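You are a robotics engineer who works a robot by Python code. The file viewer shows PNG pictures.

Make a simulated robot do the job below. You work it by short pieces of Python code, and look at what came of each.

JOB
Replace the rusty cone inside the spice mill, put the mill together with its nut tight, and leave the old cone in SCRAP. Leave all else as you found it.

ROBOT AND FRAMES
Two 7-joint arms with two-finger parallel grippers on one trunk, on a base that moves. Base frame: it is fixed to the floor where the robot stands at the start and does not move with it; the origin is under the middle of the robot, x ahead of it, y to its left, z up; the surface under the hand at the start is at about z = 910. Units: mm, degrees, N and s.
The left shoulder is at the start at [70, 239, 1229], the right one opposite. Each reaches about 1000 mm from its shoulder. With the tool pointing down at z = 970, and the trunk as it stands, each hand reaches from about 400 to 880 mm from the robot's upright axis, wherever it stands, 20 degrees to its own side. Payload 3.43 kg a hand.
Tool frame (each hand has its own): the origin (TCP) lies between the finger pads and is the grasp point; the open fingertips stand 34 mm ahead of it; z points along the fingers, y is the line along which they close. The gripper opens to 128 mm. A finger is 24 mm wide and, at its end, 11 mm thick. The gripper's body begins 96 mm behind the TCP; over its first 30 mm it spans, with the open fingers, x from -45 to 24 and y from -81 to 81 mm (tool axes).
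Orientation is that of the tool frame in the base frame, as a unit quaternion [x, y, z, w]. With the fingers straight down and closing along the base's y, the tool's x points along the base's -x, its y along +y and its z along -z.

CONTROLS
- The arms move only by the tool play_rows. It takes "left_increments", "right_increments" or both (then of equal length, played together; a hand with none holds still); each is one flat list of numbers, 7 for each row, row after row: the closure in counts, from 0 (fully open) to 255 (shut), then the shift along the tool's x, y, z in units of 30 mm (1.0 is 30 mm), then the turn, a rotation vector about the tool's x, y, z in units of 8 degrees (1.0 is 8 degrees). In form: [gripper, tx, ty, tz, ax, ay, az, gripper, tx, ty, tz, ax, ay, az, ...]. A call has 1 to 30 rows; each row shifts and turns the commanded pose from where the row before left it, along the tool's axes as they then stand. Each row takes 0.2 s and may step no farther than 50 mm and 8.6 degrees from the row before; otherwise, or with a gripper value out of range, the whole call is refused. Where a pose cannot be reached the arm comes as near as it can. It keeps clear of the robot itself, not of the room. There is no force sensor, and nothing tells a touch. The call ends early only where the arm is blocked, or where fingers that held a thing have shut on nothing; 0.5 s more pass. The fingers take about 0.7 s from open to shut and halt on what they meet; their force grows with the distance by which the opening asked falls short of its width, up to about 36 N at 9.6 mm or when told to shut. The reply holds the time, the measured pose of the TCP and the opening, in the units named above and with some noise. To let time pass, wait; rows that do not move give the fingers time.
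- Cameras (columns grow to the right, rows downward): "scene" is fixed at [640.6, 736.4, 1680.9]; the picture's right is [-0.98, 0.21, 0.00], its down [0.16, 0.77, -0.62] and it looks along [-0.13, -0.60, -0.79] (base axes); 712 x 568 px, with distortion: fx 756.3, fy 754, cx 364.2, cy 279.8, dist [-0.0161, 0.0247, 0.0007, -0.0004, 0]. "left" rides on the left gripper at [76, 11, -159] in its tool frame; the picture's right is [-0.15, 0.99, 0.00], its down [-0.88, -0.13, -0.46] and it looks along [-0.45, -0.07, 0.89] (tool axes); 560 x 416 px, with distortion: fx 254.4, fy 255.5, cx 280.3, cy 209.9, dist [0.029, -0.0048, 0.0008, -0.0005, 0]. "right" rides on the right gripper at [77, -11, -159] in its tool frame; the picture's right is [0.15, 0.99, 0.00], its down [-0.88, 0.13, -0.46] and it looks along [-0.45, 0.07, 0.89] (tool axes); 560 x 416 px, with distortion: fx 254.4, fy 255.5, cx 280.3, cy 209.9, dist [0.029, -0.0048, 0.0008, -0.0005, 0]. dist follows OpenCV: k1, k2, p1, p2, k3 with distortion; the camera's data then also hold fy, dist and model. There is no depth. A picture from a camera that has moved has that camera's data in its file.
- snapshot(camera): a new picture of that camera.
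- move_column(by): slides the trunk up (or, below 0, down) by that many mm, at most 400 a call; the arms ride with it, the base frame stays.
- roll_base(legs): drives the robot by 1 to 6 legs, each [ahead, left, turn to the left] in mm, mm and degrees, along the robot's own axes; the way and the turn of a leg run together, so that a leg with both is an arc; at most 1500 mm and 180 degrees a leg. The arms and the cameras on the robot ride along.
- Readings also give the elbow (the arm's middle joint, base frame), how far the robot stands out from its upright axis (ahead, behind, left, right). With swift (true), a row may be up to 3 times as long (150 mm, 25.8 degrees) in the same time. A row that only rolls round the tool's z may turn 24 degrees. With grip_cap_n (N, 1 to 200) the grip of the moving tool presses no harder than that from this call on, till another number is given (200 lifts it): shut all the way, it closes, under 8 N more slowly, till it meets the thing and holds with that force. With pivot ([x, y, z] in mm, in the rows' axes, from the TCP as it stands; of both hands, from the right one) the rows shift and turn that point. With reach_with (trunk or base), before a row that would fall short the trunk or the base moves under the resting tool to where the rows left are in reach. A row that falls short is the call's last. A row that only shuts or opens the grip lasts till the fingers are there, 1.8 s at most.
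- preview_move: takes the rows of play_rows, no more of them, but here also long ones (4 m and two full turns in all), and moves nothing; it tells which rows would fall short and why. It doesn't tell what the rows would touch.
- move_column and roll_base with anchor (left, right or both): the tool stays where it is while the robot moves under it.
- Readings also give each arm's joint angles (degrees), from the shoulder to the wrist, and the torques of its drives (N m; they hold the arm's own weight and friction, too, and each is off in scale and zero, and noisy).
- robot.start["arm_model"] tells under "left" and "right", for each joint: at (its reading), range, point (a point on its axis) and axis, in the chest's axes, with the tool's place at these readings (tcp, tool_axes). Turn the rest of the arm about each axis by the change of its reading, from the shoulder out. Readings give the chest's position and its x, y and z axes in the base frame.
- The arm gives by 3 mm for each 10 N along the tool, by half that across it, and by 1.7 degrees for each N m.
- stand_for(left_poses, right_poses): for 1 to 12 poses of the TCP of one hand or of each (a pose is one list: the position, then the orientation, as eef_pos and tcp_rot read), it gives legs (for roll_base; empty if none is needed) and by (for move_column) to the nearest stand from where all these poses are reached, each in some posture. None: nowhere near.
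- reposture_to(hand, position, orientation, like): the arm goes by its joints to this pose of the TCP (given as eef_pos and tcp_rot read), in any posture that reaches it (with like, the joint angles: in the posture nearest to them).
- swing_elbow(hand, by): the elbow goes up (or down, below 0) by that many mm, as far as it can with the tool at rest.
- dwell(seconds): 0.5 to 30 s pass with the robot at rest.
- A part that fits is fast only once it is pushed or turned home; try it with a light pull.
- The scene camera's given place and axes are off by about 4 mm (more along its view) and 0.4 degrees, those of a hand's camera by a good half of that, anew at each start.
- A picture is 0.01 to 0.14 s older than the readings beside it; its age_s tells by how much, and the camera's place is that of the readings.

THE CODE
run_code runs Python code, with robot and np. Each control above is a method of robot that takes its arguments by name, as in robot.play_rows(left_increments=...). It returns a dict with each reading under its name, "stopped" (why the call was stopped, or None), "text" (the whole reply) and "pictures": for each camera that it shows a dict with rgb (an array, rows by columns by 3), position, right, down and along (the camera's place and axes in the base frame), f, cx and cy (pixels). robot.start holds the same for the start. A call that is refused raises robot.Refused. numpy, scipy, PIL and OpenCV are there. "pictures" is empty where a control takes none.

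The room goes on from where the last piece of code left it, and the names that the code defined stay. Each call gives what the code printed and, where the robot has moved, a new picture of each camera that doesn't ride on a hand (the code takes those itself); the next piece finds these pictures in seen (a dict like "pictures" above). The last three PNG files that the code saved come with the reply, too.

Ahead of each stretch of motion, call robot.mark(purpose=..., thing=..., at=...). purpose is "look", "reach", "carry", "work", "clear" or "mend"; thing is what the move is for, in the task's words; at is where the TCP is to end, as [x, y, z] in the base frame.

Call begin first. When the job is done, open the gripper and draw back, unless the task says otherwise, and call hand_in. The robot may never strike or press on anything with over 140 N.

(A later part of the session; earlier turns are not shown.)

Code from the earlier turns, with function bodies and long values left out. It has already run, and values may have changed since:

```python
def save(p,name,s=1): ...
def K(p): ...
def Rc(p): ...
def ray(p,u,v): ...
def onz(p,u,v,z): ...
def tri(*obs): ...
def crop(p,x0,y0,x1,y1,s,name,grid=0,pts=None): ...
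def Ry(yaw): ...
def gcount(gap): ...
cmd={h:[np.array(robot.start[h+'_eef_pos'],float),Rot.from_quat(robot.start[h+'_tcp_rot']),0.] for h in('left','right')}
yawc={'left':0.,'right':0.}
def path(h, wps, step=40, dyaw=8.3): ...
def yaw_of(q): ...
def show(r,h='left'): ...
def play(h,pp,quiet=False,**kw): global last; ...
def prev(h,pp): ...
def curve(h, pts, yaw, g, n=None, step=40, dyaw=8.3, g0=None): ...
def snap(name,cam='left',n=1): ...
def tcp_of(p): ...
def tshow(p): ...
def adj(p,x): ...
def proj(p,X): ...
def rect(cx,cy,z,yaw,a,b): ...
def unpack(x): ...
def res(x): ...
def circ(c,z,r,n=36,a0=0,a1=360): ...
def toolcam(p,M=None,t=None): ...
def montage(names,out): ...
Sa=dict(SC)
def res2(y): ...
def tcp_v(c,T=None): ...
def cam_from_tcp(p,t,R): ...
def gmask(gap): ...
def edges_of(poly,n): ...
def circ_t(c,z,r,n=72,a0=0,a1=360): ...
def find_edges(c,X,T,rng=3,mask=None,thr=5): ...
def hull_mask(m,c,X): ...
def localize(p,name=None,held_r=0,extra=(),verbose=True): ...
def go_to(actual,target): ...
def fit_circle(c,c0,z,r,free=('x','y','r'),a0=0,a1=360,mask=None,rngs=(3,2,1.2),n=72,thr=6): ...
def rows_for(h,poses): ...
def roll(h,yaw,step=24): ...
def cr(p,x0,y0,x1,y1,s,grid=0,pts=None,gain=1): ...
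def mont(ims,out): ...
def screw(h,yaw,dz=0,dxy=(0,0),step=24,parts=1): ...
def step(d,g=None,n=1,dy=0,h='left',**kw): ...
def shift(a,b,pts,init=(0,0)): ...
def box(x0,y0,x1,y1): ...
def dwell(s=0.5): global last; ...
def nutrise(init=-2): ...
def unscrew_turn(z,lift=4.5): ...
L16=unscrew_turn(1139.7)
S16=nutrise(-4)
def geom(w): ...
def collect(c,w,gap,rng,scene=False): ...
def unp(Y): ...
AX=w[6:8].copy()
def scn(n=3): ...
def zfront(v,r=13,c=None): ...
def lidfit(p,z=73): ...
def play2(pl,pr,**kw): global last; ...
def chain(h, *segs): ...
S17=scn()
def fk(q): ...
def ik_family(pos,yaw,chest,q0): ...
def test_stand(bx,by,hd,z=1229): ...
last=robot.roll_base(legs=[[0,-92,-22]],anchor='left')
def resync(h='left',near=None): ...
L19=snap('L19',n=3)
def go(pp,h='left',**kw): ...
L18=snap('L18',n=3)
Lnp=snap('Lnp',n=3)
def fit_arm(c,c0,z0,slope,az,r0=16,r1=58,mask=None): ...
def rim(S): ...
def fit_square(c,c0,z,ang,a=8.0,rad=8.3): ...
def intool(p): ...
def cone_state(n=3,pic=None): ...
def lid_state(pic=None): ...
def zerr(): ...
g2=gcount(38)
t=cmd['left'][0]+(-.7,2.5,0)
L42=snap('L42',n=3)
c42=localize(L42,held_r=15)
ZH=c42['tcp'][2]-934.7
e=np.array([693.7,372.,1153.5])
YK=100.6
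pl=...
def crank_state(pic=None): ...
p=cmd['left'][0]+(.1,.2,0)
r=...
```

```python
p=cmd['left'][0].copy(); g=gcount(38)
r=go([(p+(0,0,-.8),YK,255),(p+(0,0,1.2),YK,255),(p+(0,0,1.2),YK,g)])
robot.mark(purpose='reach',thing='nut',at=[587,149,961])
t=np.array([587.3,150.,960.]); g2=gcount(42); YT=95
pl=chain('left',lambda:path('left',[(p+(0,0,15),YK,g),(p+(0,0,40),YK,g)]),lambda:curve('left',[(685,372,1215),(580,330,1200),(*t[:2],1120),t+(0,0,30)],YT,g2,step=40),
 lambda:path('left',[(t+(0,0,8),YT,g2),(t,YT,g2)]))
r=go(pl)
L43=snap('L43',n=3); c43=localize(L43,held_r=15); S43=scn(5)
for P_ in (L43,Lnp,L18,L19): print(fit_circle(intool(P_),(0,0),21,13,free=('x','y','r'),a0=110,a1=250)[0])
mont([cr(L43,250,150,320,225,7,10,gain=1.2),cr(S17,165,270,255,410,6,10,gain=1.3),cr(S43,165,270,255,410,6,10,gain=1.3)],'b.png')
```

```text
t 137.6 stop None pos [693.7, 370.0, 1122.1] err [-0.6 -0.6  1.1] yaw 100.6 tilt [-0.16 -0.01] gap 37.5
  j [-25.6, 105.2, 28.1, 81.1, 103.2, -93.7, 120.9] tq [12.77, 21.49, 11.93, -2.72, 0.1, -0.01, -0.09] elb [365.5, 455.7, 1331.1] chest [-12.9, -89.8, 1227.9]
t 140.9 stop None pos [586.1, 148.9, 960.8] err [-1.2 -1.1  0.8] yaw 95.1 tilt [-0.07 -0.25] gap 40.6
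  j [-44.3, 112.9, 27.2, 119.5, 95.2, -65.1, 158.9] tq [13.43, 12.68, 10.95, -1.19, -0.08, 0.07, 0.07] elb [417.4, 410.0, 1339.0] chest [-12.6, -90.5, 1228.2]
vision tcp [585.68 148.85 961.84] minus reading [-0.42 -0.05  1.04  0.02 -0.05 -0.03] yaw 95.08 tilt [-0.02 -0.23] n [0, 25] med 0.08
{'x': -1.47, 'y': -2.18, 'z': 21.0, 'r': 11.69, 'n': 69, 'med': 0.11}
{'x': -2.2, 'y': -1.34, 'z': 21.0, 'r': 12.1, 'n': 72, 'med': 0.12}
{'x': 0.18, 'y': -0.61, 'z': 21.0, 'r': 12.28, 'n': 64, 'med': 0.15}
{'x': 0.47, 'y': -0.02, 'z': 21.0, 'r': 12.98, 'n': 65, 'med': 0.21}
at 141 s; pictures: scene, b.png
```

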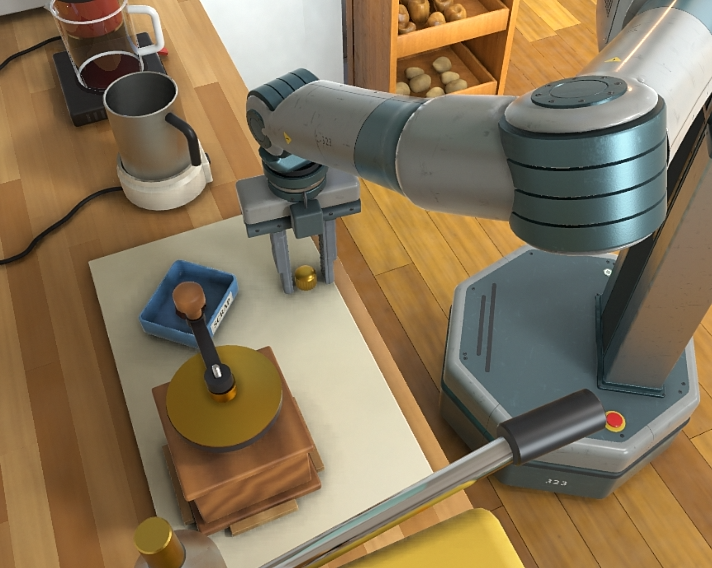

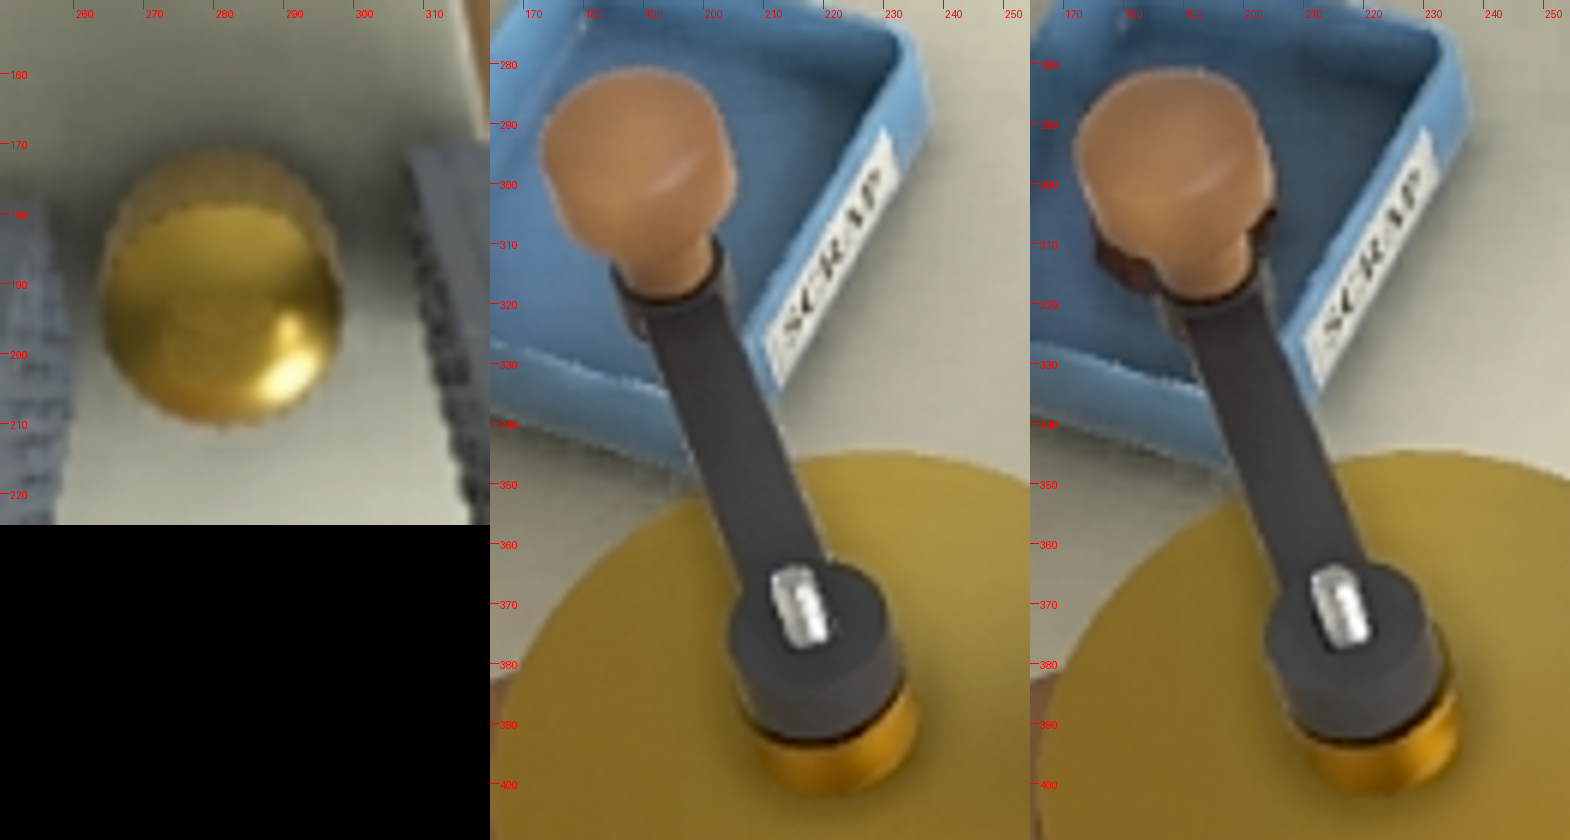

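```python
t=cmd['left'][0]+(1.9,.6,0)
r=go([(t,YT,g2),(t,YT,gcount(34)),(t,YT,255)])
assert 24<r['left_finger_gap']<27.5
L44=snap('L44',n=3); c44=localize(L44,held_r=15)
robot.mark(purpose='carry',thing='nut',at=[693,372,1142])
e=np.array([694.2,372.2,1153.]); YS=142
pl=chain('left',lambda:path('left',[(t+(0,0,15),YT,255)]),lambda:curve('left',[t+(0,10,140),(585,330,1200),(675,375,1205),e+(0,0,16)],YS,255,step=34),lambda:path('left',[(e+(0,0,5),YS,255),(e,YS,255)]))
n=len(pl)-2
pl=[(p,YT+(YS-YT)*min(1,(i+1)/n)**1.6,g) for i,(p,_,g) in enumerate(pl)]
for p,y_,_ in pl:
    d=np.linalg.norm(p[:2]-AX); dk=np.linalg.norm(p[:2]-(709,291)); b=p[2]-39; print(p.round(),round(y_),round(d),round(dk))
    assert (b>1030 or d>135) and (b>1085 or d>100) and (b>1122 or d>45 or d<5) and (b>1150 or dk>65)
r=go(pl)
L45=snap('L45',n=4); c45=localize(L45,held_r=15); S45=scn(4); lv=lidfit(L45,88)
def nut_in_tool(P_):
    T=intool(P_); return fit_circle(T,(0,0),21,12.9,free=('x','y'),a0=125,a1=235)[0],fit_circle(T,(0,0),21,12.3,free=('x','y'),a0=-45,a1=45,rngs=(2,1.2))[0]
for P_ in (L16,L19,L18,L44,L45): print(nut_in_tool(P_))
mont([cr(L16,255,155,315,220,7,5,gain=1.3),cr(L45,255,155,315,220,7,5,gain=1.3),cr(S16,185,330,250,410,8,10),cr(S45,185,330,250,410,8,10)],'b.png')
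```

```text
t 141.9 stop None pos [589.0, 149.5, 961.4] err [-0.2 -1.1  1.4] yaw 95.0 tilt [-0.15 -0.17] gap 26.1
  j [-44.7, 113.2, 27.3, 118.9, 95.6, -64.9, 158.4] tq [13.87, 13.3, 11.39, -2.55, 0.1, 0.18, -0.05] elb [419.0, 409.1, 1336.4] chest [-12.7, -90.4, 1228.2]
vision tcp [588.08 148.76 961.01] minus reading [-0.92 -0.74 -0.39 -0.03  0.04 -0.02] yaw 95.01 tilt [-0.19 -0.2 ] n [0, 26] med 0.08
[589. 151. 975.] 96 244 185
[ 589.  157. 1008.] 98 238 179
[ 590.  171. 1039.] 100 226 169
[ 591.  189. 1068.] 103 209 156
[ 594.  210. 1094.] 107 190 141
[ 598.  234. 1117.] 111 167 125
[ 605.  259. 1139.] 115 143 109
[ 614.  286. 1157.] 120 117 95
[ 627.  313. 1173.] 125 89 85
[ 644.  340. 1184.] 130 58 81
[ 669.  363. 1186.] 136 26 82
[ 694.  372. 1169.] 142 1 83
[ 694.  372. 1158.] 142 1 83
[ 694.  372. 1153.] 142 1 83
t 145.5 stop None pos [693.4, 369.9, 1153.3] err [-0.8 -2.3  0.3] yaw 142.2 tilt [0.25 0.03] gap 26.1
  j [-22.1, 107.7, 25.9, 79.5, 105.5, -95.3, 161.5] tq [12.83, 22.8, 12.35, -2.53, -0.05, -0.05, -0.01] elb [361.5, 453.2, 1352.0] chest [-12.8, -90.6, 1227.5]
vision tcp [ 693.22  369.76 1153.11] minus reading [-0.18 -0.14 -0.19  0.01  0.04 -0.02] yaw 142.17 tilt [0.22 0.04] n [44, 66] med 0.1
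lid in tool {'x': -2.32, 'y': -0.38, 'z': 87.54, 'r': 52.95, 'n': 79, 'med': 0.09}
({'x': 0.17, 'y': 0.1, 'z': 21.0, 'r': 12.9, 'n': 60, 'med': 0.13}, {'x': 1.14, 'y': 0.15, 'z': 21.0, 'r': 12.3, 'n': 72, 'med': 0.18})
({'x': 0.82, 'y': -0.7, 'z': 21.0, 'r': 12.9, 'n': 70, 'med': 0.3}, {'x': 1.19, 'y': 0.04, 'z': 21.0, 'r': 12.3, 'n': 72, 'med': 0.23})
({'x': 0.95, 'y': -0.56, 'z': 21.0, 'r': 12.9, 'n': 66, 'med': 0.18}, {'x': 1.0, 'y': 0.32, 'z': 21.0, 'r': 12.3, 'n': 72, 'med': 0.15})
({'x': -0.16, 'y': -0.86, 'z': 21.0, 'r': 12.9, 'n': 67, 'med': 0.2}, {'x': 0.49, 'y': 0.18, 'z': 21.0, 'r': 12.3, 'n': 71, 'med': 0.18})
({'x': -0.17, 'y': 0.93, 'z': 21.0, 'r': 12.9, 'n': 65, 'med': 0.21}, {'x': 0.63, 'y': 0.12, 'z': 21.0, 'r': 12.3, 'n': 72, 'med': 0.11})
at 146 s; pictures: scene, b.png
```

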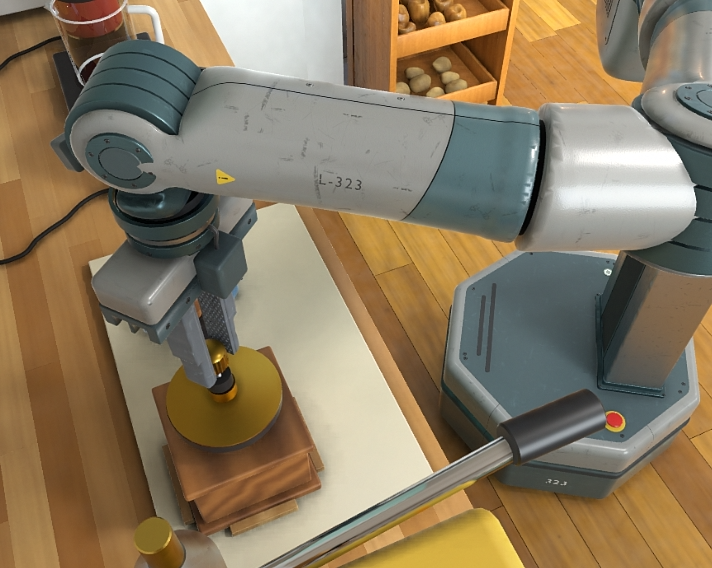

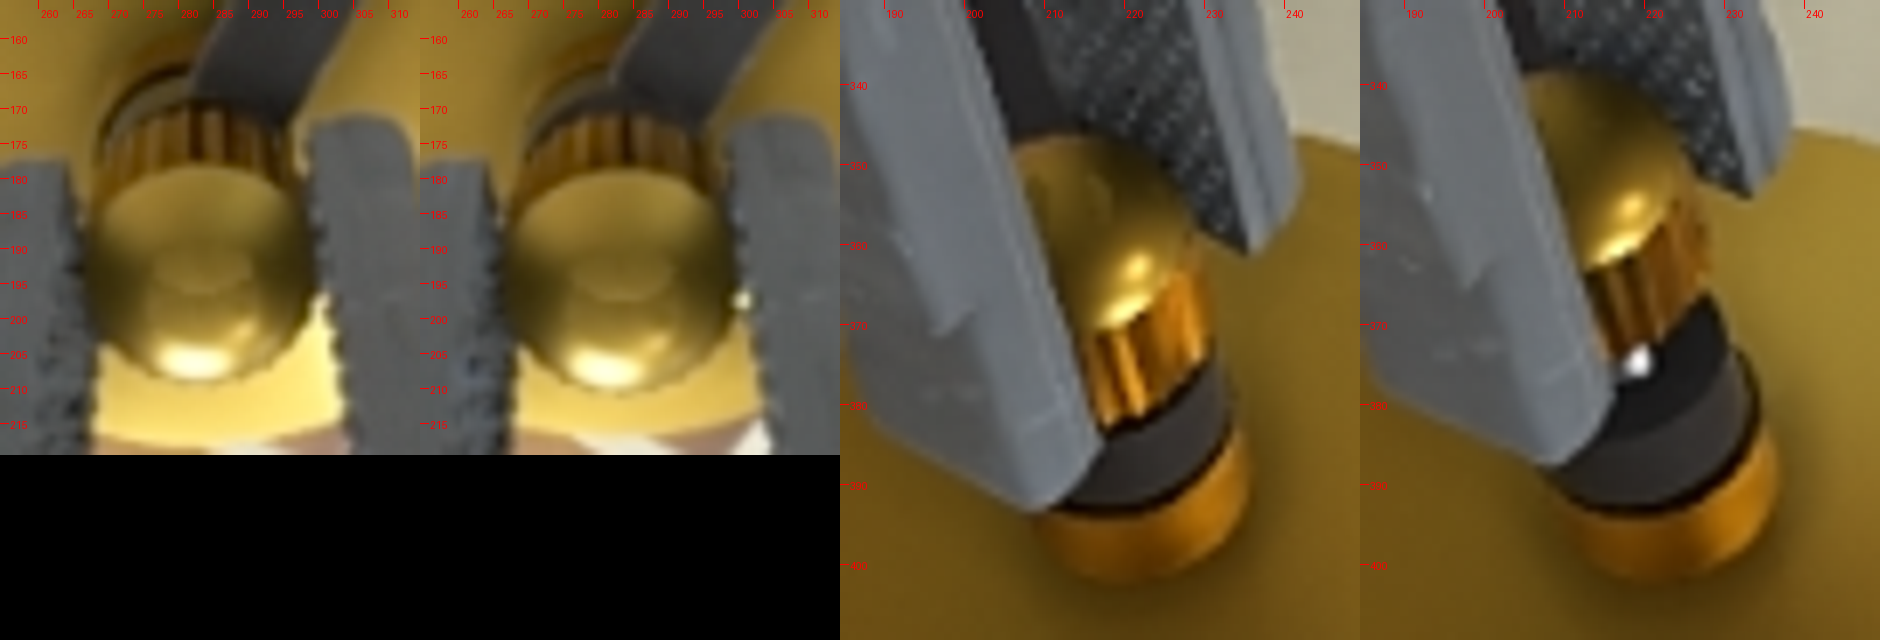

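```python
def nut_state(pic=None):
    L=snap('L',n=3); c=localize(L,held_r=15); lv=lidfit(L,c['tcp'][2]-1066); S=scn(3)
    b=c['tcp']+c['R'].apply([0,0,38.3]); lid=c['tcp']+c['R'].apply([lv['x'],lv['y'],lv['z']])
    print(' nut bottom',b.round(2),'lid',lid.round(2),'mill',rim(S))
    if pic: mont([cr(L,250,150,320,225,7,10,gain=1.3),cr(Sa,185,330,250,410,8,10),cr(S,185,330,250,410,8,10)],pic)
    return b,L,S
p=cmd['left'][0]+(-.4,1.7,-.5)
r=go([(p,YS,255)]*3)
b,_,_=nut_state()
d=np.array([692.95,371.55])-b[:2]; print(d)
if np.linalg.norm(d)<.9:
    p=cmd['left'][0]+(*(d*.6),0)
    r=go([(p+(0,0,-z),YS,255) for z in (2,4,5.5,7)])
    if zerr()<2.8: r=go([(p+(0,0,-z),YS,255) for z in (9,11,12.5)])
    b,_,_=nut_state('b.png')
```

```text
t 146.2 stop None pos [693.0, 371.9, 1153.0] err [-0.8 -2.   0.5] yaw 142.2 tilt [0.25 0.03] gap 26.1
  j [-22.0, 107.6, 25.8, 79.3, 105.3, -95.3, 161.2] tq [12.81, 23.01, 12.39, -2.57, 0.03, -0.01, -0.07] elb [360.2, 451.6, 1349.2] chest [-12.8, -90.4, 1227.5]
vision tcp [ 692.96  371.98 1152.4 ] minus reading [-0.04  0.08 -0.6   0.02  0.02 -0.02] yaw 142.16 tilt [0.23 0.05] n [41, 66] med 0.1
lid in tool {'x': -0.65, 'y': 1.4, 'z': 86.53, 'r': 52.95, 'n': 81, 'med': 0.11}
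 nut bottom [ 693.11  372.02 1114.1 ] lid [ 691.94  371.35 1065.86] mill (array([-0.2 ,  0.05]), np.float64(7.0))
[-0.16486323 -0.46617414]
t 147.4 stop None pos [692.9, 372.2, 1146.4] err [-0.8 -1.4  0.9] yaw 142.2 tilt [0.25 0.03] gap 26.1
  j [-22.1, 107.1, 25.5, 79.9, 104.9, -94.8, 161.5] tq [12.36, 22.42, 11.6, -1.96, -0.05, -0.06, 0.05] elb [360.4, 452.2, 1345.8] chest [-12.7, -90.4, 1227.5]
t 148.6 stop None pos [692.7, 372.9, 1139.8] err [-1.  -0.7 -0.2] yaw 142.1 tilt [ 0.11 -0.04] gap 26.1
  j [-22.2, 106.7, 25.3, 80.2, 104.7, -94.3, 161.5] tq [12.84, 22.38, 11.45, -3.0, -0.4, -0.12, -0.09] elb [362.8, 450.8, 1342.9] chest [-12.9, -90.9, 1227.6]
vision tcp [ 692.78  372.54 1140.08] minus reading [ 0.08 -0.36  0.28  0.02 -0.01  0.  ] yaw 142.08 tilt [ 0.12 -0.01] n [42, 63] med 0.1
lid in tool {'x': 0.01, 'y': 1.08, 'z': 74.58, 'r': 52.95, 'n': 76, 'med': 0.1}
 nut bottom [ 692.86  372.54 1101.78] lid [ 692.28  371.67 1065.5 ] mill (array([-0.21,  0.08]), np.float64(6.8))
at 149 s; pictures: scene, b.png
```

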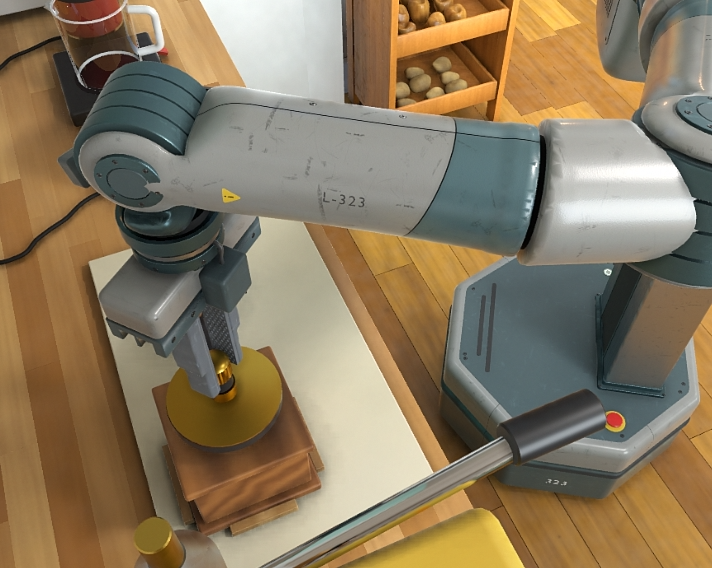

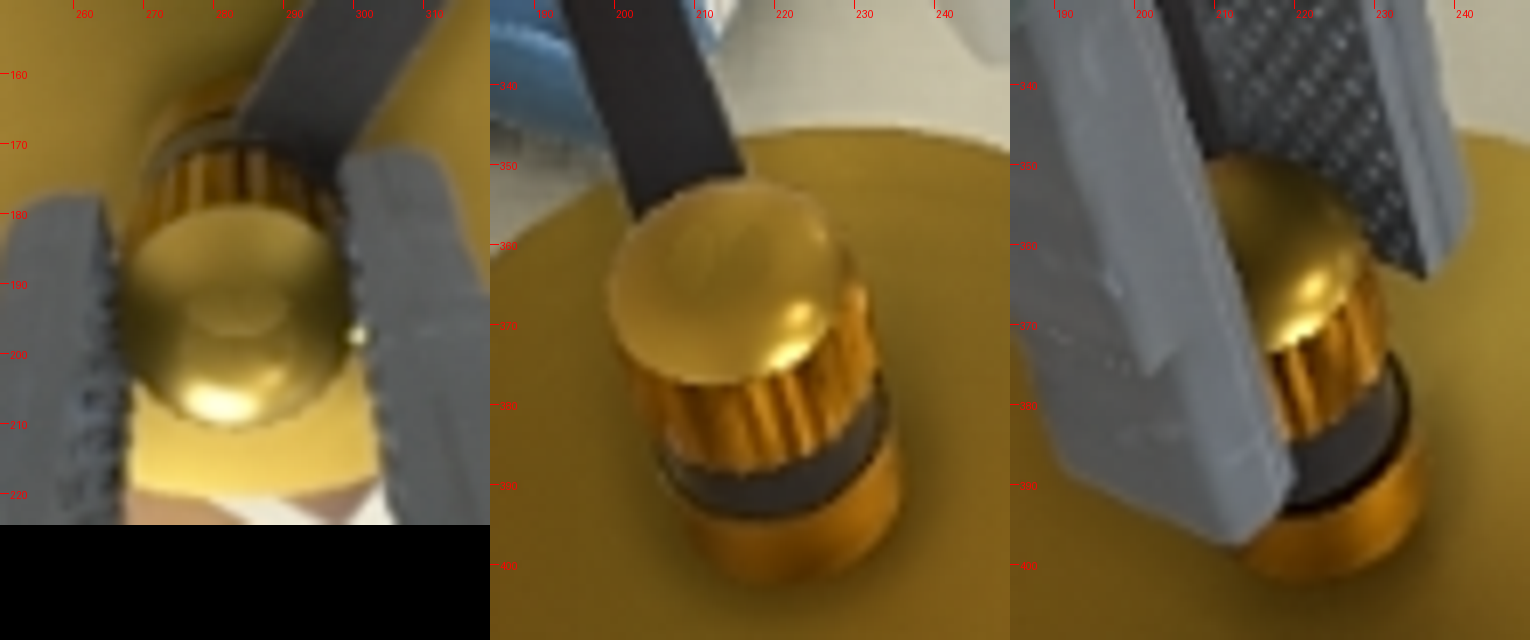

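```python
def rise(S=None,init=-2):
    S=scn(3) if S is None else S; s=shift(Sa,S,box(220,365,227,374),(0,init)); m=shift(Sa,S,box(190,455,310,500))[0]
    print(' nut shift',s,'mill',m,'rise %.1f'%(-(s[0][1]-m[1]*1.3)/.58)); return S
rise(init=-3)
robot.mark(purpose='work',thing='nut',at=[693,372,1136])
p=cmd['left'][0]+(0,-.6,0)
r=go([(p+(0,0,-z),YS,255) for z in (1.5,3,3.5)])
b,_,S=nut_state(); rise(S,-3)
r=go(screw('left',-20,dz=-.5,step=22))
b,_,S=nut_state(); rise(S,-2)
```

```text
nut shift (array([-0.44, -3.42]), np.float64(13.6)) mill [ 0.6  -0.71] rise 4.3
t 149.2 stop None pos [693.1, 372.8, 1139.3] err [-0.6 -0.2  2.8] yaw 142.2 tilt [ 0.11 -0.04] gap 26.1
  j [-22.5, 106.7, 25.3, 80.1, 104.8, -94.1, 161.5] tq [10.13, 21.98, 10.77, -2.59, -0.08, 0.17, 0.01] elb [362.8, 450.8, 1342.9] chest [-14.8, -90.0, 1228.3]
vision tcp [ 692.77  372.17 1139.13] minus reading [-0.33 -0.63 -0.17  0.02 -0.02 -0.02] yaw 142.17 tilt [ 0.13 -0.02] n [43, 63] med 0.11
lid in tool {'x': -0.18, 'y': 0.72, 'z': 73.25, 'r': 52.95, 'n': 75, 'med': 0.09}
 nut bottom [ 692.86  372.16 1100.83] lid [ 692.35  371.69 1065.88] mill (array([-0.22,  0.32]), np.float64(6.9))
 nut shift (array([-0.21, -2.61]), np.float64(13.8)) mill [ 0.52 -0.39] rise 3.6
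t 151.5 stop None pos [695.1, 372.0, 1138.5] err [ 1.4 -1.   2.5] yaw -19.6 tilt [-0.13 -0.09] gap 26.1
  j [-27.7, 104.8, 33.5, 79.7, 102.1, -97.0, 0.3] tq [12.39, 19.95, 10.72, -1.3, -0.08, -0.44, -0.02] elb [366.9, 454.0, 1332.7] chest [-13.8, -91.2, 1228.1]
vision tcp [ 694.04  372.   1138.38] minus reading [-1.06 -0.   -0.12 -0.01  0.02  0.07] yaw -19.52 tilt [-0.15 -0.1 ] n [40, 101] med 0.1
lid in tool {'x': 1.23, 'y': -0.15, 'z': 72.53, 'r': 52.95, 'n': 89, 'med': 0.1}
 nut bottom [ 693.94  371.93 1100.08] lid [ 692.64  372.14 1065.85] mill (array([-0.22,  0.32]), np.float64(6.9))
 nut shift (array([ 0.05, -2.45]), np.float64(13.7)) mill [ 0.53 -0.41] rise 3.3
at 151 s; pictures: scene
```

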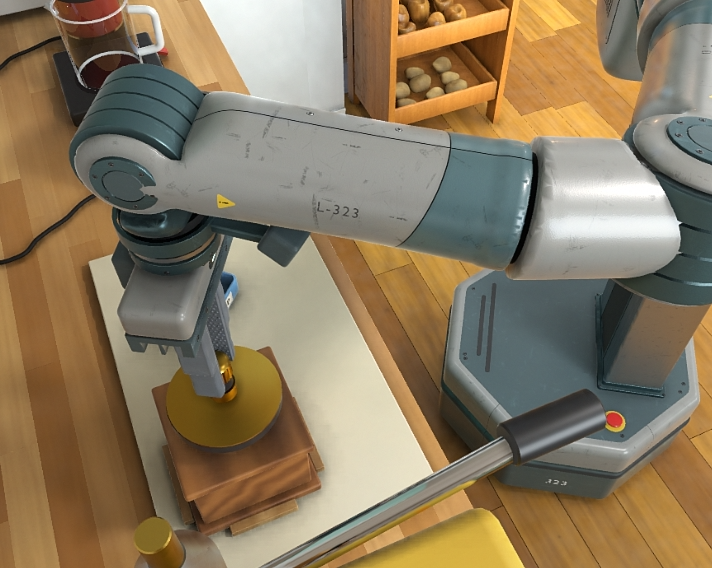

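```python
def rise(S=None,init=-2):
    S=scn(3) if S is None else S; s=shift(Sa,S,box(220,365,227,374),(0,init)); v=fit_circle(S,AX,1066,53.1,free=('x','y'),a0=-20,a1=200)[0]
    print(' nut shift',s,'lid',v['x'],v['y'],'rise %.1f'%(-(s[0][1]-(v['y']-371.9)*.96)/.58)); return S
r=go(screw('left',-180,dz=-.5,step=22))
b,_,S=nut_state(); turned=322
mont([cr(S,400,200,712,520,3,20)],'a.png')
def wind_back(z,dxy=(0,0)):
    t=cmd['left'][0]+(*dxy,0); t[2]=z; g=gcount(38); y0=yawc['left']; n=int(np.ceil((YS-y0)/23.5))
    go([(t,y0,255),(t,y0,g)]+[(t,y0+(YS-y0)*i/n,g) for i in range(1,n+1)])
wind_back(1138.3)
b,_,S=nut_state('b.png'); rise(S,-2)
```

```text
t 153.7 stop None pos [692.8, 372.1, 1138.0] err [-0.9 -0.9  2.5] yaw -179.8 tilt [0. 0.] gap 26.1
  j [-31.0, 103.5, 38.9, 80.0, 100.1, -98.8, -159.4] tq [10.7, 18.87, 9.64, -1.1, -0.24, 0.46, -0.03] elb [365.1, 458.7, 1317.4] chest [-14.0, -91.6, 1227.9]
vision tcp [ 692.49  371.4  1138.25] minus reading [-0.31 -0.7   0.25  0.08 -0.04  0.05] yaw -179.72 tilt [0.04 0.08] n [42, 99] med 0.1
lid in tool {'x': -0.3, 'y': 0.29, 'z': 72.55, 'r': 52.95, 'n': 81, 'med': 0.1}
 nut bottom [ 692.52  371.46 1099.95] lid [ 692.24  371.21 1065.7 ] mill (array([-0.19,  0.34]), np.float64(6.8))
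t 157.7 stop None pos [693.9, 372.7, 1138.1] err [ 0.2 -0.3 -0.2] yaw 142.1 tilt [ 0.11 -0.04] gap 37.7
  j [-23.7, 106.2, 27.2, 80.1, 104.1, -94.8, 161.7] tq [11.57, 23.22, 11.86, -2.56, 0.09, -0.03, -0.09] elb [364.2, 454.0, 1339.9] chest [-13.1, -89.3, 1228.9]
vision tcp [ 693.33  372.   1138.56] minus reading [-0.57 -0.7   0.46 -0.    0.02 -0.05] yaw 142.03 tilt [ 0.09 -0.04] n [43, 62] med 0.11
lid in tool {'x': -0.9, 'y': 0.71, 'z': 72.72, 'r': 52.95, 'n': 84, 'med': 0.1}
 nut bottom [ 693.39  371.97 1100.26] lid [ 692.29  371.94 1065.83] mill (array([-0.22,  0.31]), np.float64(6.8))
 nut shift (array([-0.24, -2.08]), np.float64(11.3)) lid 692.07 372.44 rise 4.5
at 158 s; pictures: scene, a.png, b.png
```

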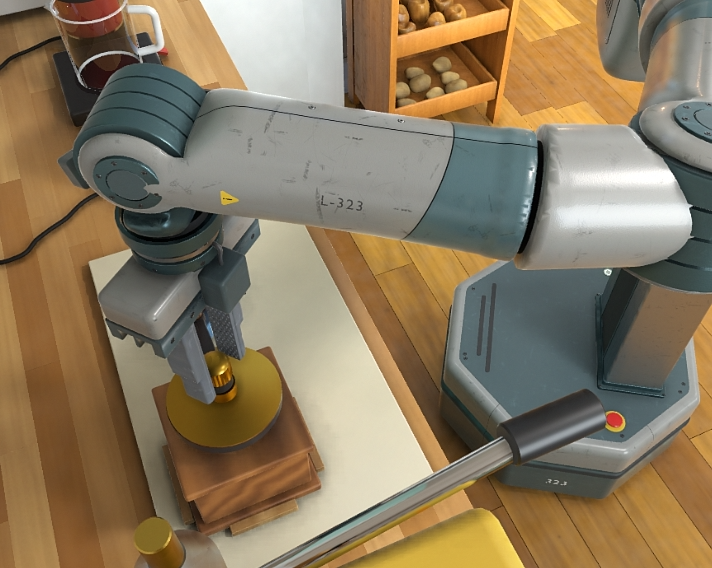

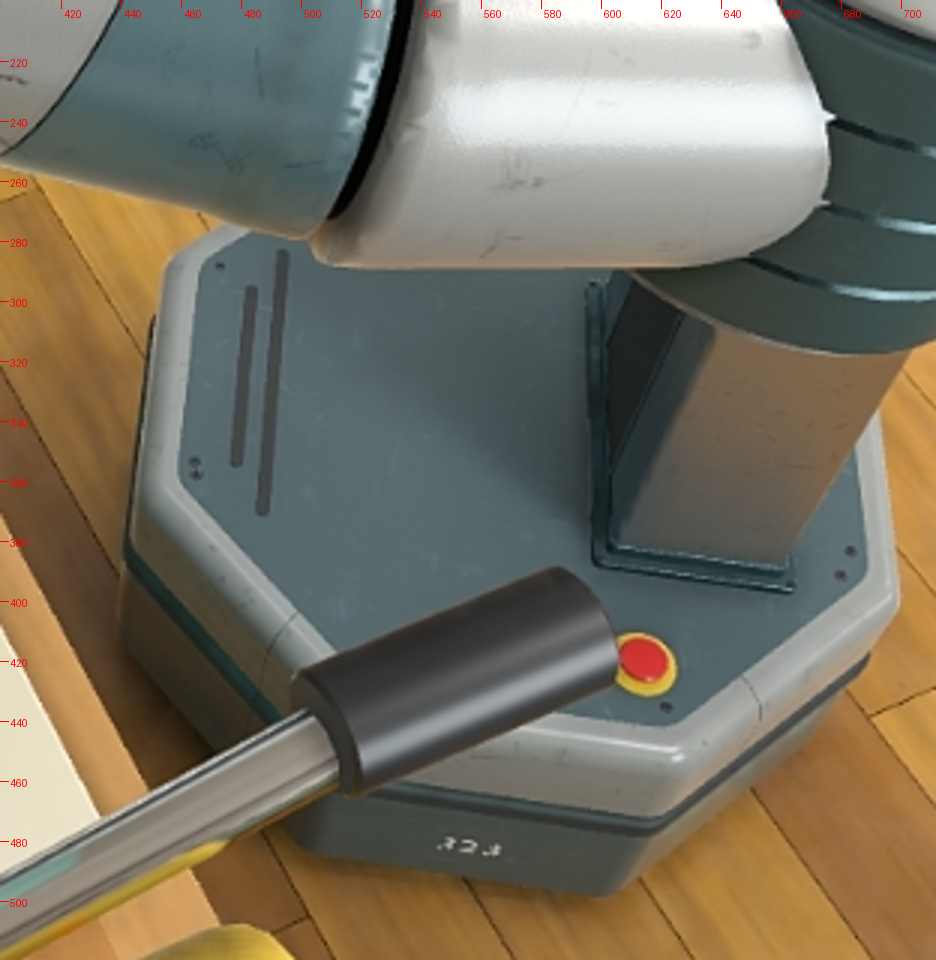

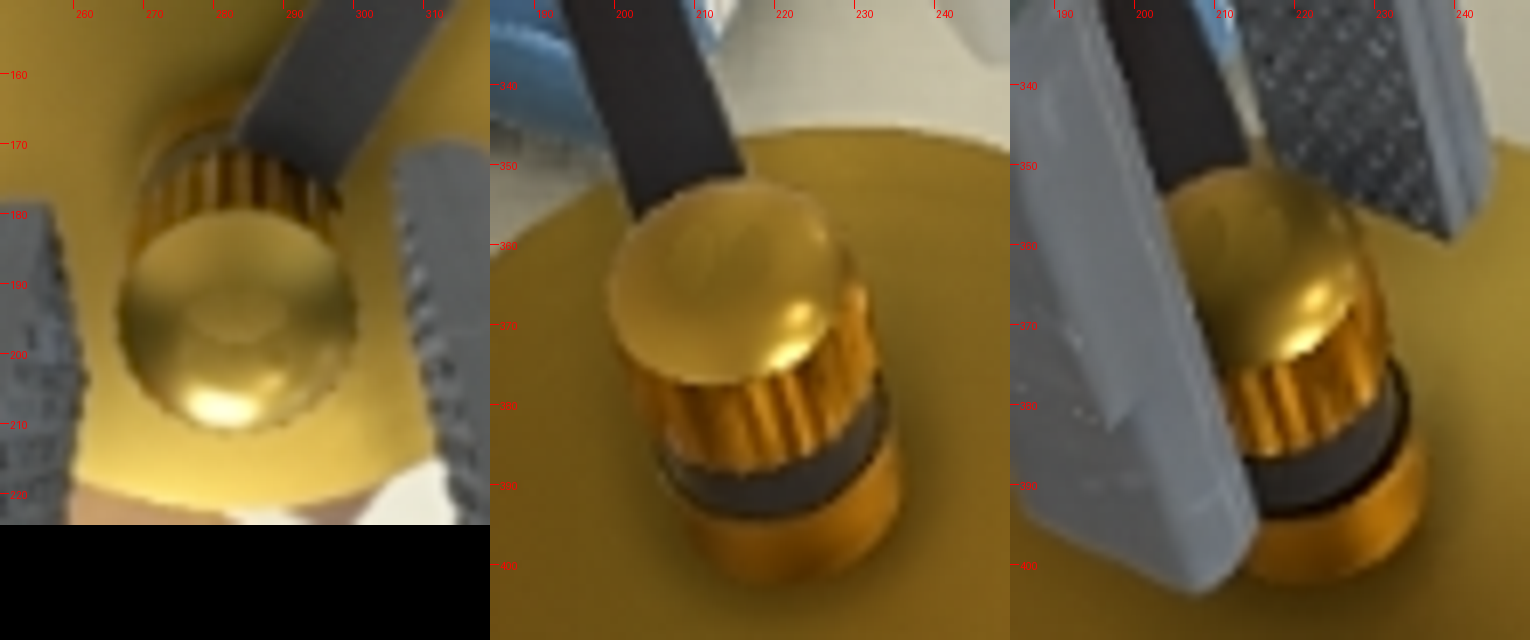

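```python
def grip_turn(yaw,dz=-2,dxy=(0,0)):
    t=cmd['left'][0]+(*dxy,0)
    go(chain('left',lambda:([(t,YS,gcount(33))] if any(dxy) else [])+[(t,YS,255)],lambda:screw('left',yaw,dz=dz,step=23)))
grip_turn(-180,dxy=(-.3,-.3)); turned+=322
assert abs(last['left_joint torques'][6])<.25
wind_back(1137.8); b,_,S=nut_state(); rise(S,-1.5)
grip_turn(-180); turned+=322
assert abs(last['left_joint torques'][6])<.25
wind_back(1136.8); b,_,S=nut_state('b.png'); rise(S,-1)
```

```text
t 162.2 stop None pos [694.8, 372.2, 1137.9] err [ 1.4 -0.5  1.6] yaw -179.9 tilt [0. 0.] gap 25.4
  j [-32.4, 103.0, 41.1, 80.1, 99.5, -99.5, -159.3] tq [10.47, 19.19, 11.03, -1.65, 0.25, -0.49, -0.06] elb [369.5, 456.7, 1313.2] chest [-12.9, -89.6, 1229.2]
t 166.3 stop None pos [692.9, 372.3, 1137.3] err [-0.5 -0.4 -0.5] yaw 142.0 tilt [ 0.14 -0.29] gap 37.8
  j [-22.5, 106.5, 25.5, 80.3, 104.8, -94.1, 161.5] tq [11.79, 23.75, 11.36, -2.92, 0.16, -0.02, -0.05] elb [360.2, 453.3, 1340.6] chest [-13.1, -89.4, 1228.9]
vision tcp [ 692.64  371.75 1138.02] minus reading [-0.26 -0.55  0.72 -0.01  0.02 -0.05] yaw 141.92 tilt [ 0.13 -0.31] n [44, 63] med 0.11
lid in tool {'x': -0.73, 'y': -0.03, 'z': 72.38, 'r': 52.95, 'n': 83, 'med': 0.1}
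 nut bottom [ 692.73  371.55 1099.72] lid [ 692.25  371.84 1065.64] mill (array([-0.16,  0.11]), np.float64(6.7))
 nut shift (array([ 0.06, -1.89]), np.float64(12.6)) lid 691.91 372.2 rise 3.8
t 170.4 stop None pos [694.3, 370.9, 1137.6] err [ 0.9 -1.8  1.8] yaw -179.9 tilt [ 0.   -0.11] gap 25.6
  j [-31.5, 103.0, 40.1, 80.4, 99.6, -99.2, -159.2] tq [11.38, 20.02, 11.04, -0.86, 0.12, -0.5, -0.09] elb [365.7, 457.4, 1313.2] chest [-12.8, -89.6, 1228.4]
t 174.4 stop None pos [693.1, 371.4, 1137.2] err [-0.3 -1.3  0.4] yaw 141.9 tilt [-0.22  0.07] gap 38.2
  j [-23.8, 106.6, 26.7, 79.9, 104.6, -94.6, 161.4] tq [12.68, 22.44, 11.54, -2.57, -0.02, 0.14, 0.02] elb [364.0, 454.4, 1343.4] chest [-13.1, -89.5, 1228.6]
vision tcp [ 693.38  371.37 1137.51] minus reading [ 0.28 -0.03  0.31 -0.04  0.02 -0.04] yaw 141.90 tilt [-0.24  0.03] n [43, 63] med 0.1
lid in tool {'x': -0.92, 'y': 0.61, 'z': 72.05, 'r': 52.95, 'n': 83, 'med': 0.11}
 nut bottom [ 693.22  371.39 1099.21] lid [ 691.98  371.5  1065.46] mill (array([-0.19, -0.03]), np.float64(6.7))
 nut shift (array([ 0.28, -1.47]), np.float64(14.4)) lid 691.78 372.0 rise 2.7
at 174 s; pictures: scene, b.png
```

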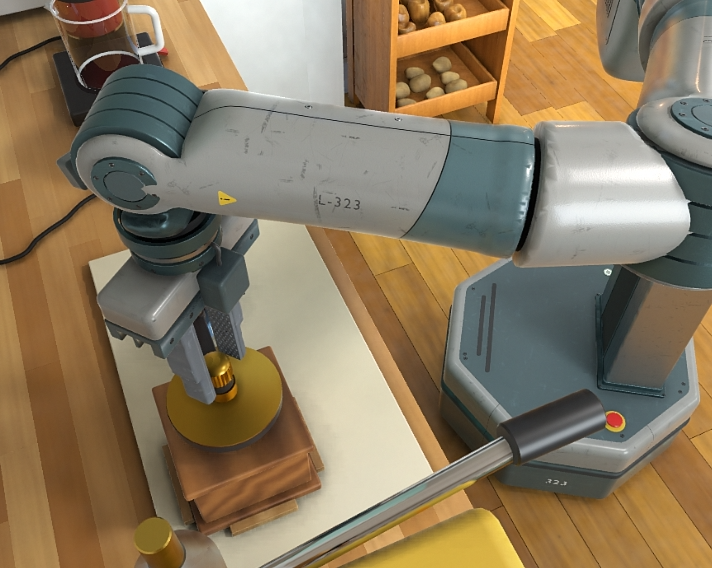

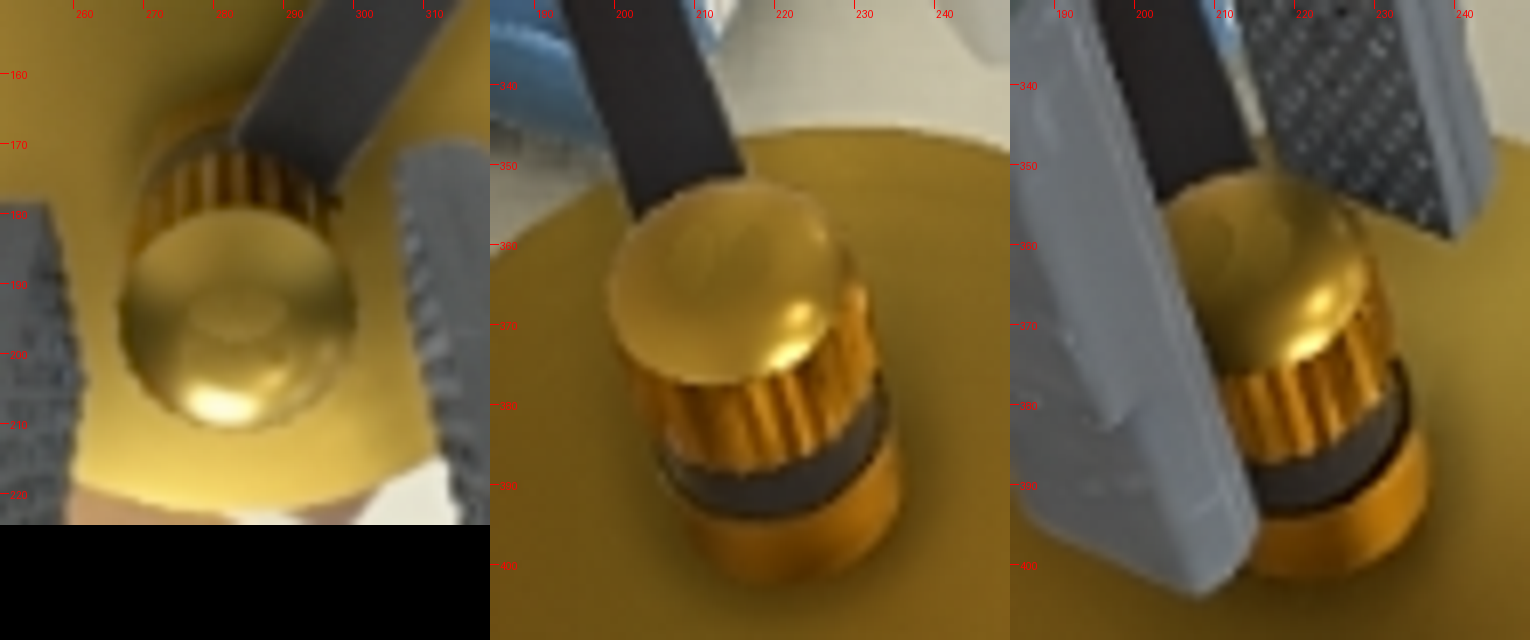

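```python
grip_turn(-20,dz=-1.5); La=snap('La',n=2)
go(screw('left',-180,dz=-.5,step=22)); turned+=322; Lb=snap('Lb',n=2)
mont([cr(La,255,155,315,220,9,10,gain=1.4),cr(Lb,255,155,315,220,9,10,gain=1.4)],'a.png')
if abs(last['left_joint torques'][6])<.2:
    wind_back(1136.3); b,_,S=nut_state('b.png'); rise(S,-1)
```

```text
t 177.1 stop None pos [694.2, 371.9, 1135.6] err [ 0.8 -0.8  0.3] yaw -19.9 tilt [-0.09  0.13] gap 26.0
  j [-27.3, 104.8, 32.9, 80.0, 102.1, -96.8, 0.2] tq [10.63, 21.49, 11.21, -1.37, 0.31, 0.25, -0.08] elb [364.1, 456.5, 1327.6] chest [-12.5, -90.7, 1229.0]
t 179.3 stop None pos [694.6, 371.9, 1135.2] err [ 1.2 -0.8  0.4] yaw -179.8 tilt [0.11 0.  ] gap 26.0
  j [-30.7, 103.4, 38.6, 80.2, 100.2, -98.7, -159.3] tq [10.29, 20.28, 10.19, -1.31, 0.2, -0.48, -0.06] elb [364.8, 459.5, 1315.8] chest [-13.9, -90.4, 1228.0]
t 183.3 stop None pos [694.1, 372.4, 1135.4] err [ 0.7 -0.3 -0.9] yaw 142.1 tilt [0.04 0.11] gap 38.0
  j [-22.6, 106.8, 24.8, 80.3, 104.9, -93.6, 161.5] tq [12.04, 23.84, 11.35, -3.08, 0.06, -0.01, 0.06] elb [365.4, 450.9, 1343.1] chest [-13.1, -90.4, 1228.8]
vision tcp [ 693.63  371.85 1135.88] minus reading [-0.47 -0.55  0.48 -0.08  0.05 -0.1 ] yaw 141.98 tilt [-0.01  0.03] n [43, 62] med 0.1
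lid in tool {'x': -0.83, 'y': 1.04, 'z': 70.18, 'r': 52.95, 'n': 83, 'med': 0.11}
 nut bottom [ 693.62  371.87 1097.58] lid [ 692.32  371.57 1065.7 ] mill (array([-0.22, -0.02]), np.float64(6.7))
 nut shift (array([ 0.43, -1.07]), np.float64(12.3)) lid 691.82 372.0 rise 2.0
at 183 s; pictures: scene, a.png, b.png
```

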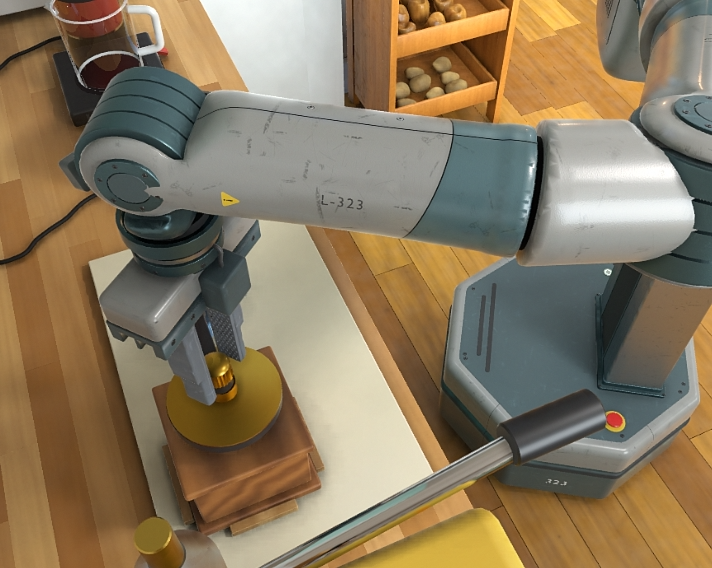

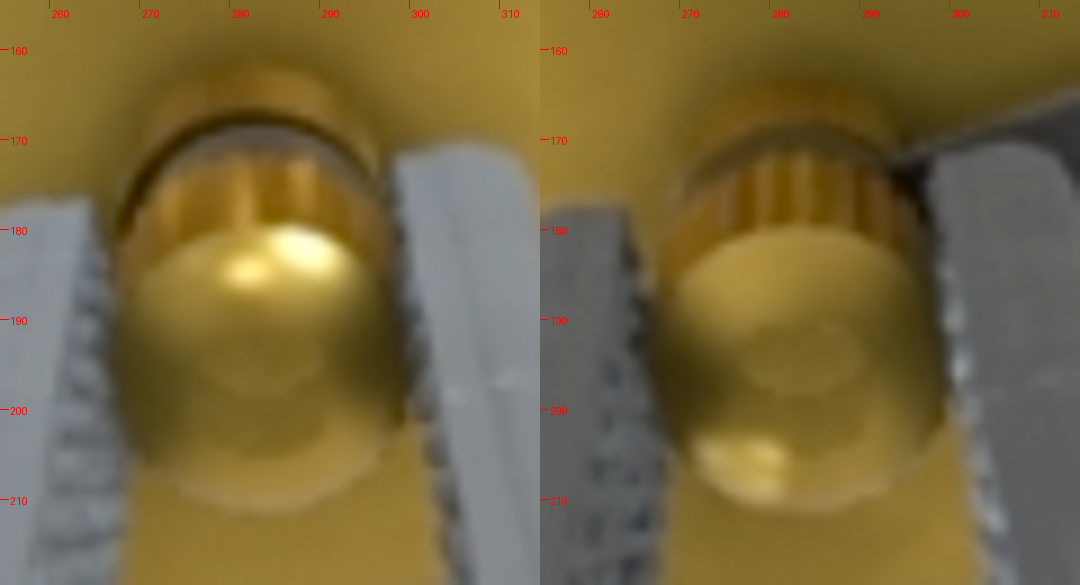

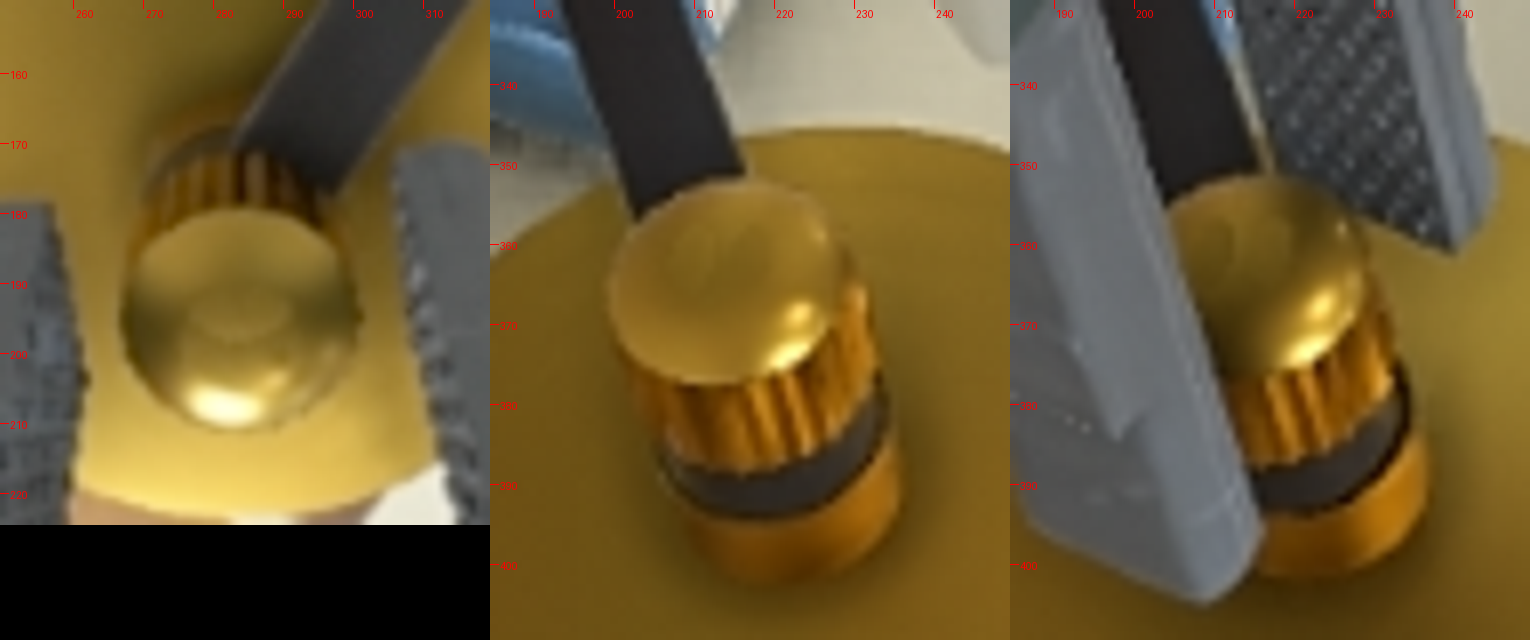

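```python
t=cmd['left'][0]+(-.5,-.2,.6)
go([(t,YS,gcount(33)),(t,YS,255)],quiet=True)
ims=[cr(snap('L',n=2),262,163,304,190,6,gain=1.5)]; 
def tq(): 
    e=(yaw_of(last['left_tcp_rot'])-yawc['left']+180)%360-180; print('yaw',yawc['left'],'lag %.2f'%e,'tq7',last['left_joint torques'][6],'gap',last['left_finger_gap'],'pos',last['left_eef_pos'],last['stopped']); return e,last['left_joint torques'][6]
tq()
for k,y_ in enumerate((78,14,-50,-114,-180)):
    y0=yawc['left']; go(screw('left',y_,dz=-1.0 if k==0 else -.2,step=15),quiet=True); turned+=y0-y_
    e_,q_=tq(); ims.append(cr(snap('L',n=2),262,163,304,190,6,gain=1.5))
    if e_>.65 or abs(q_+.04)>.22: break
mont(ims,'a.png'); b,L46,S46=nut_state('b.png'); print(turned)
```

```text
yaw 142 lag 0.08 tq7 0.05 gap 25.9 pos [693.8, 372.4, 1135.7] None
yaw 78.0 lag 0.14 tq7 -0.15 gap 25.9 pos [693.6, 372.4, 1135.7] None
yaw 14.0 lag 0.36 tq7 -0.05 gap 25.9 pos [693.1, 371.4, 1135.1] None
yaw -50.0 lag 0.82 tq7 -0.44 gap 25.4 pos [691.7, 372.3, 1135.9] None
vision tcp [ 691.71  373.24 1135.74] minus reading [ 0.01  0.94 -0.16  0.05 -0.06  0.09] yaw -49.09 tilt [ 0.01 -0.06] n [41, 92] med 0.11
lid in tool {'x': -1.55, 'y': -0.59, 'z': 69.88, 'r': 52.95, 'n': 86, 'med': 0.2}
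 nut bottom [ 691.71  373.21 1097.44] lid [ 692.29  371.62 1065.86] mill (array([-0.49,  0.  ]), np.float64(6.6))
1480.0
at 190 s; pictures: scene, a.png, b.png
```

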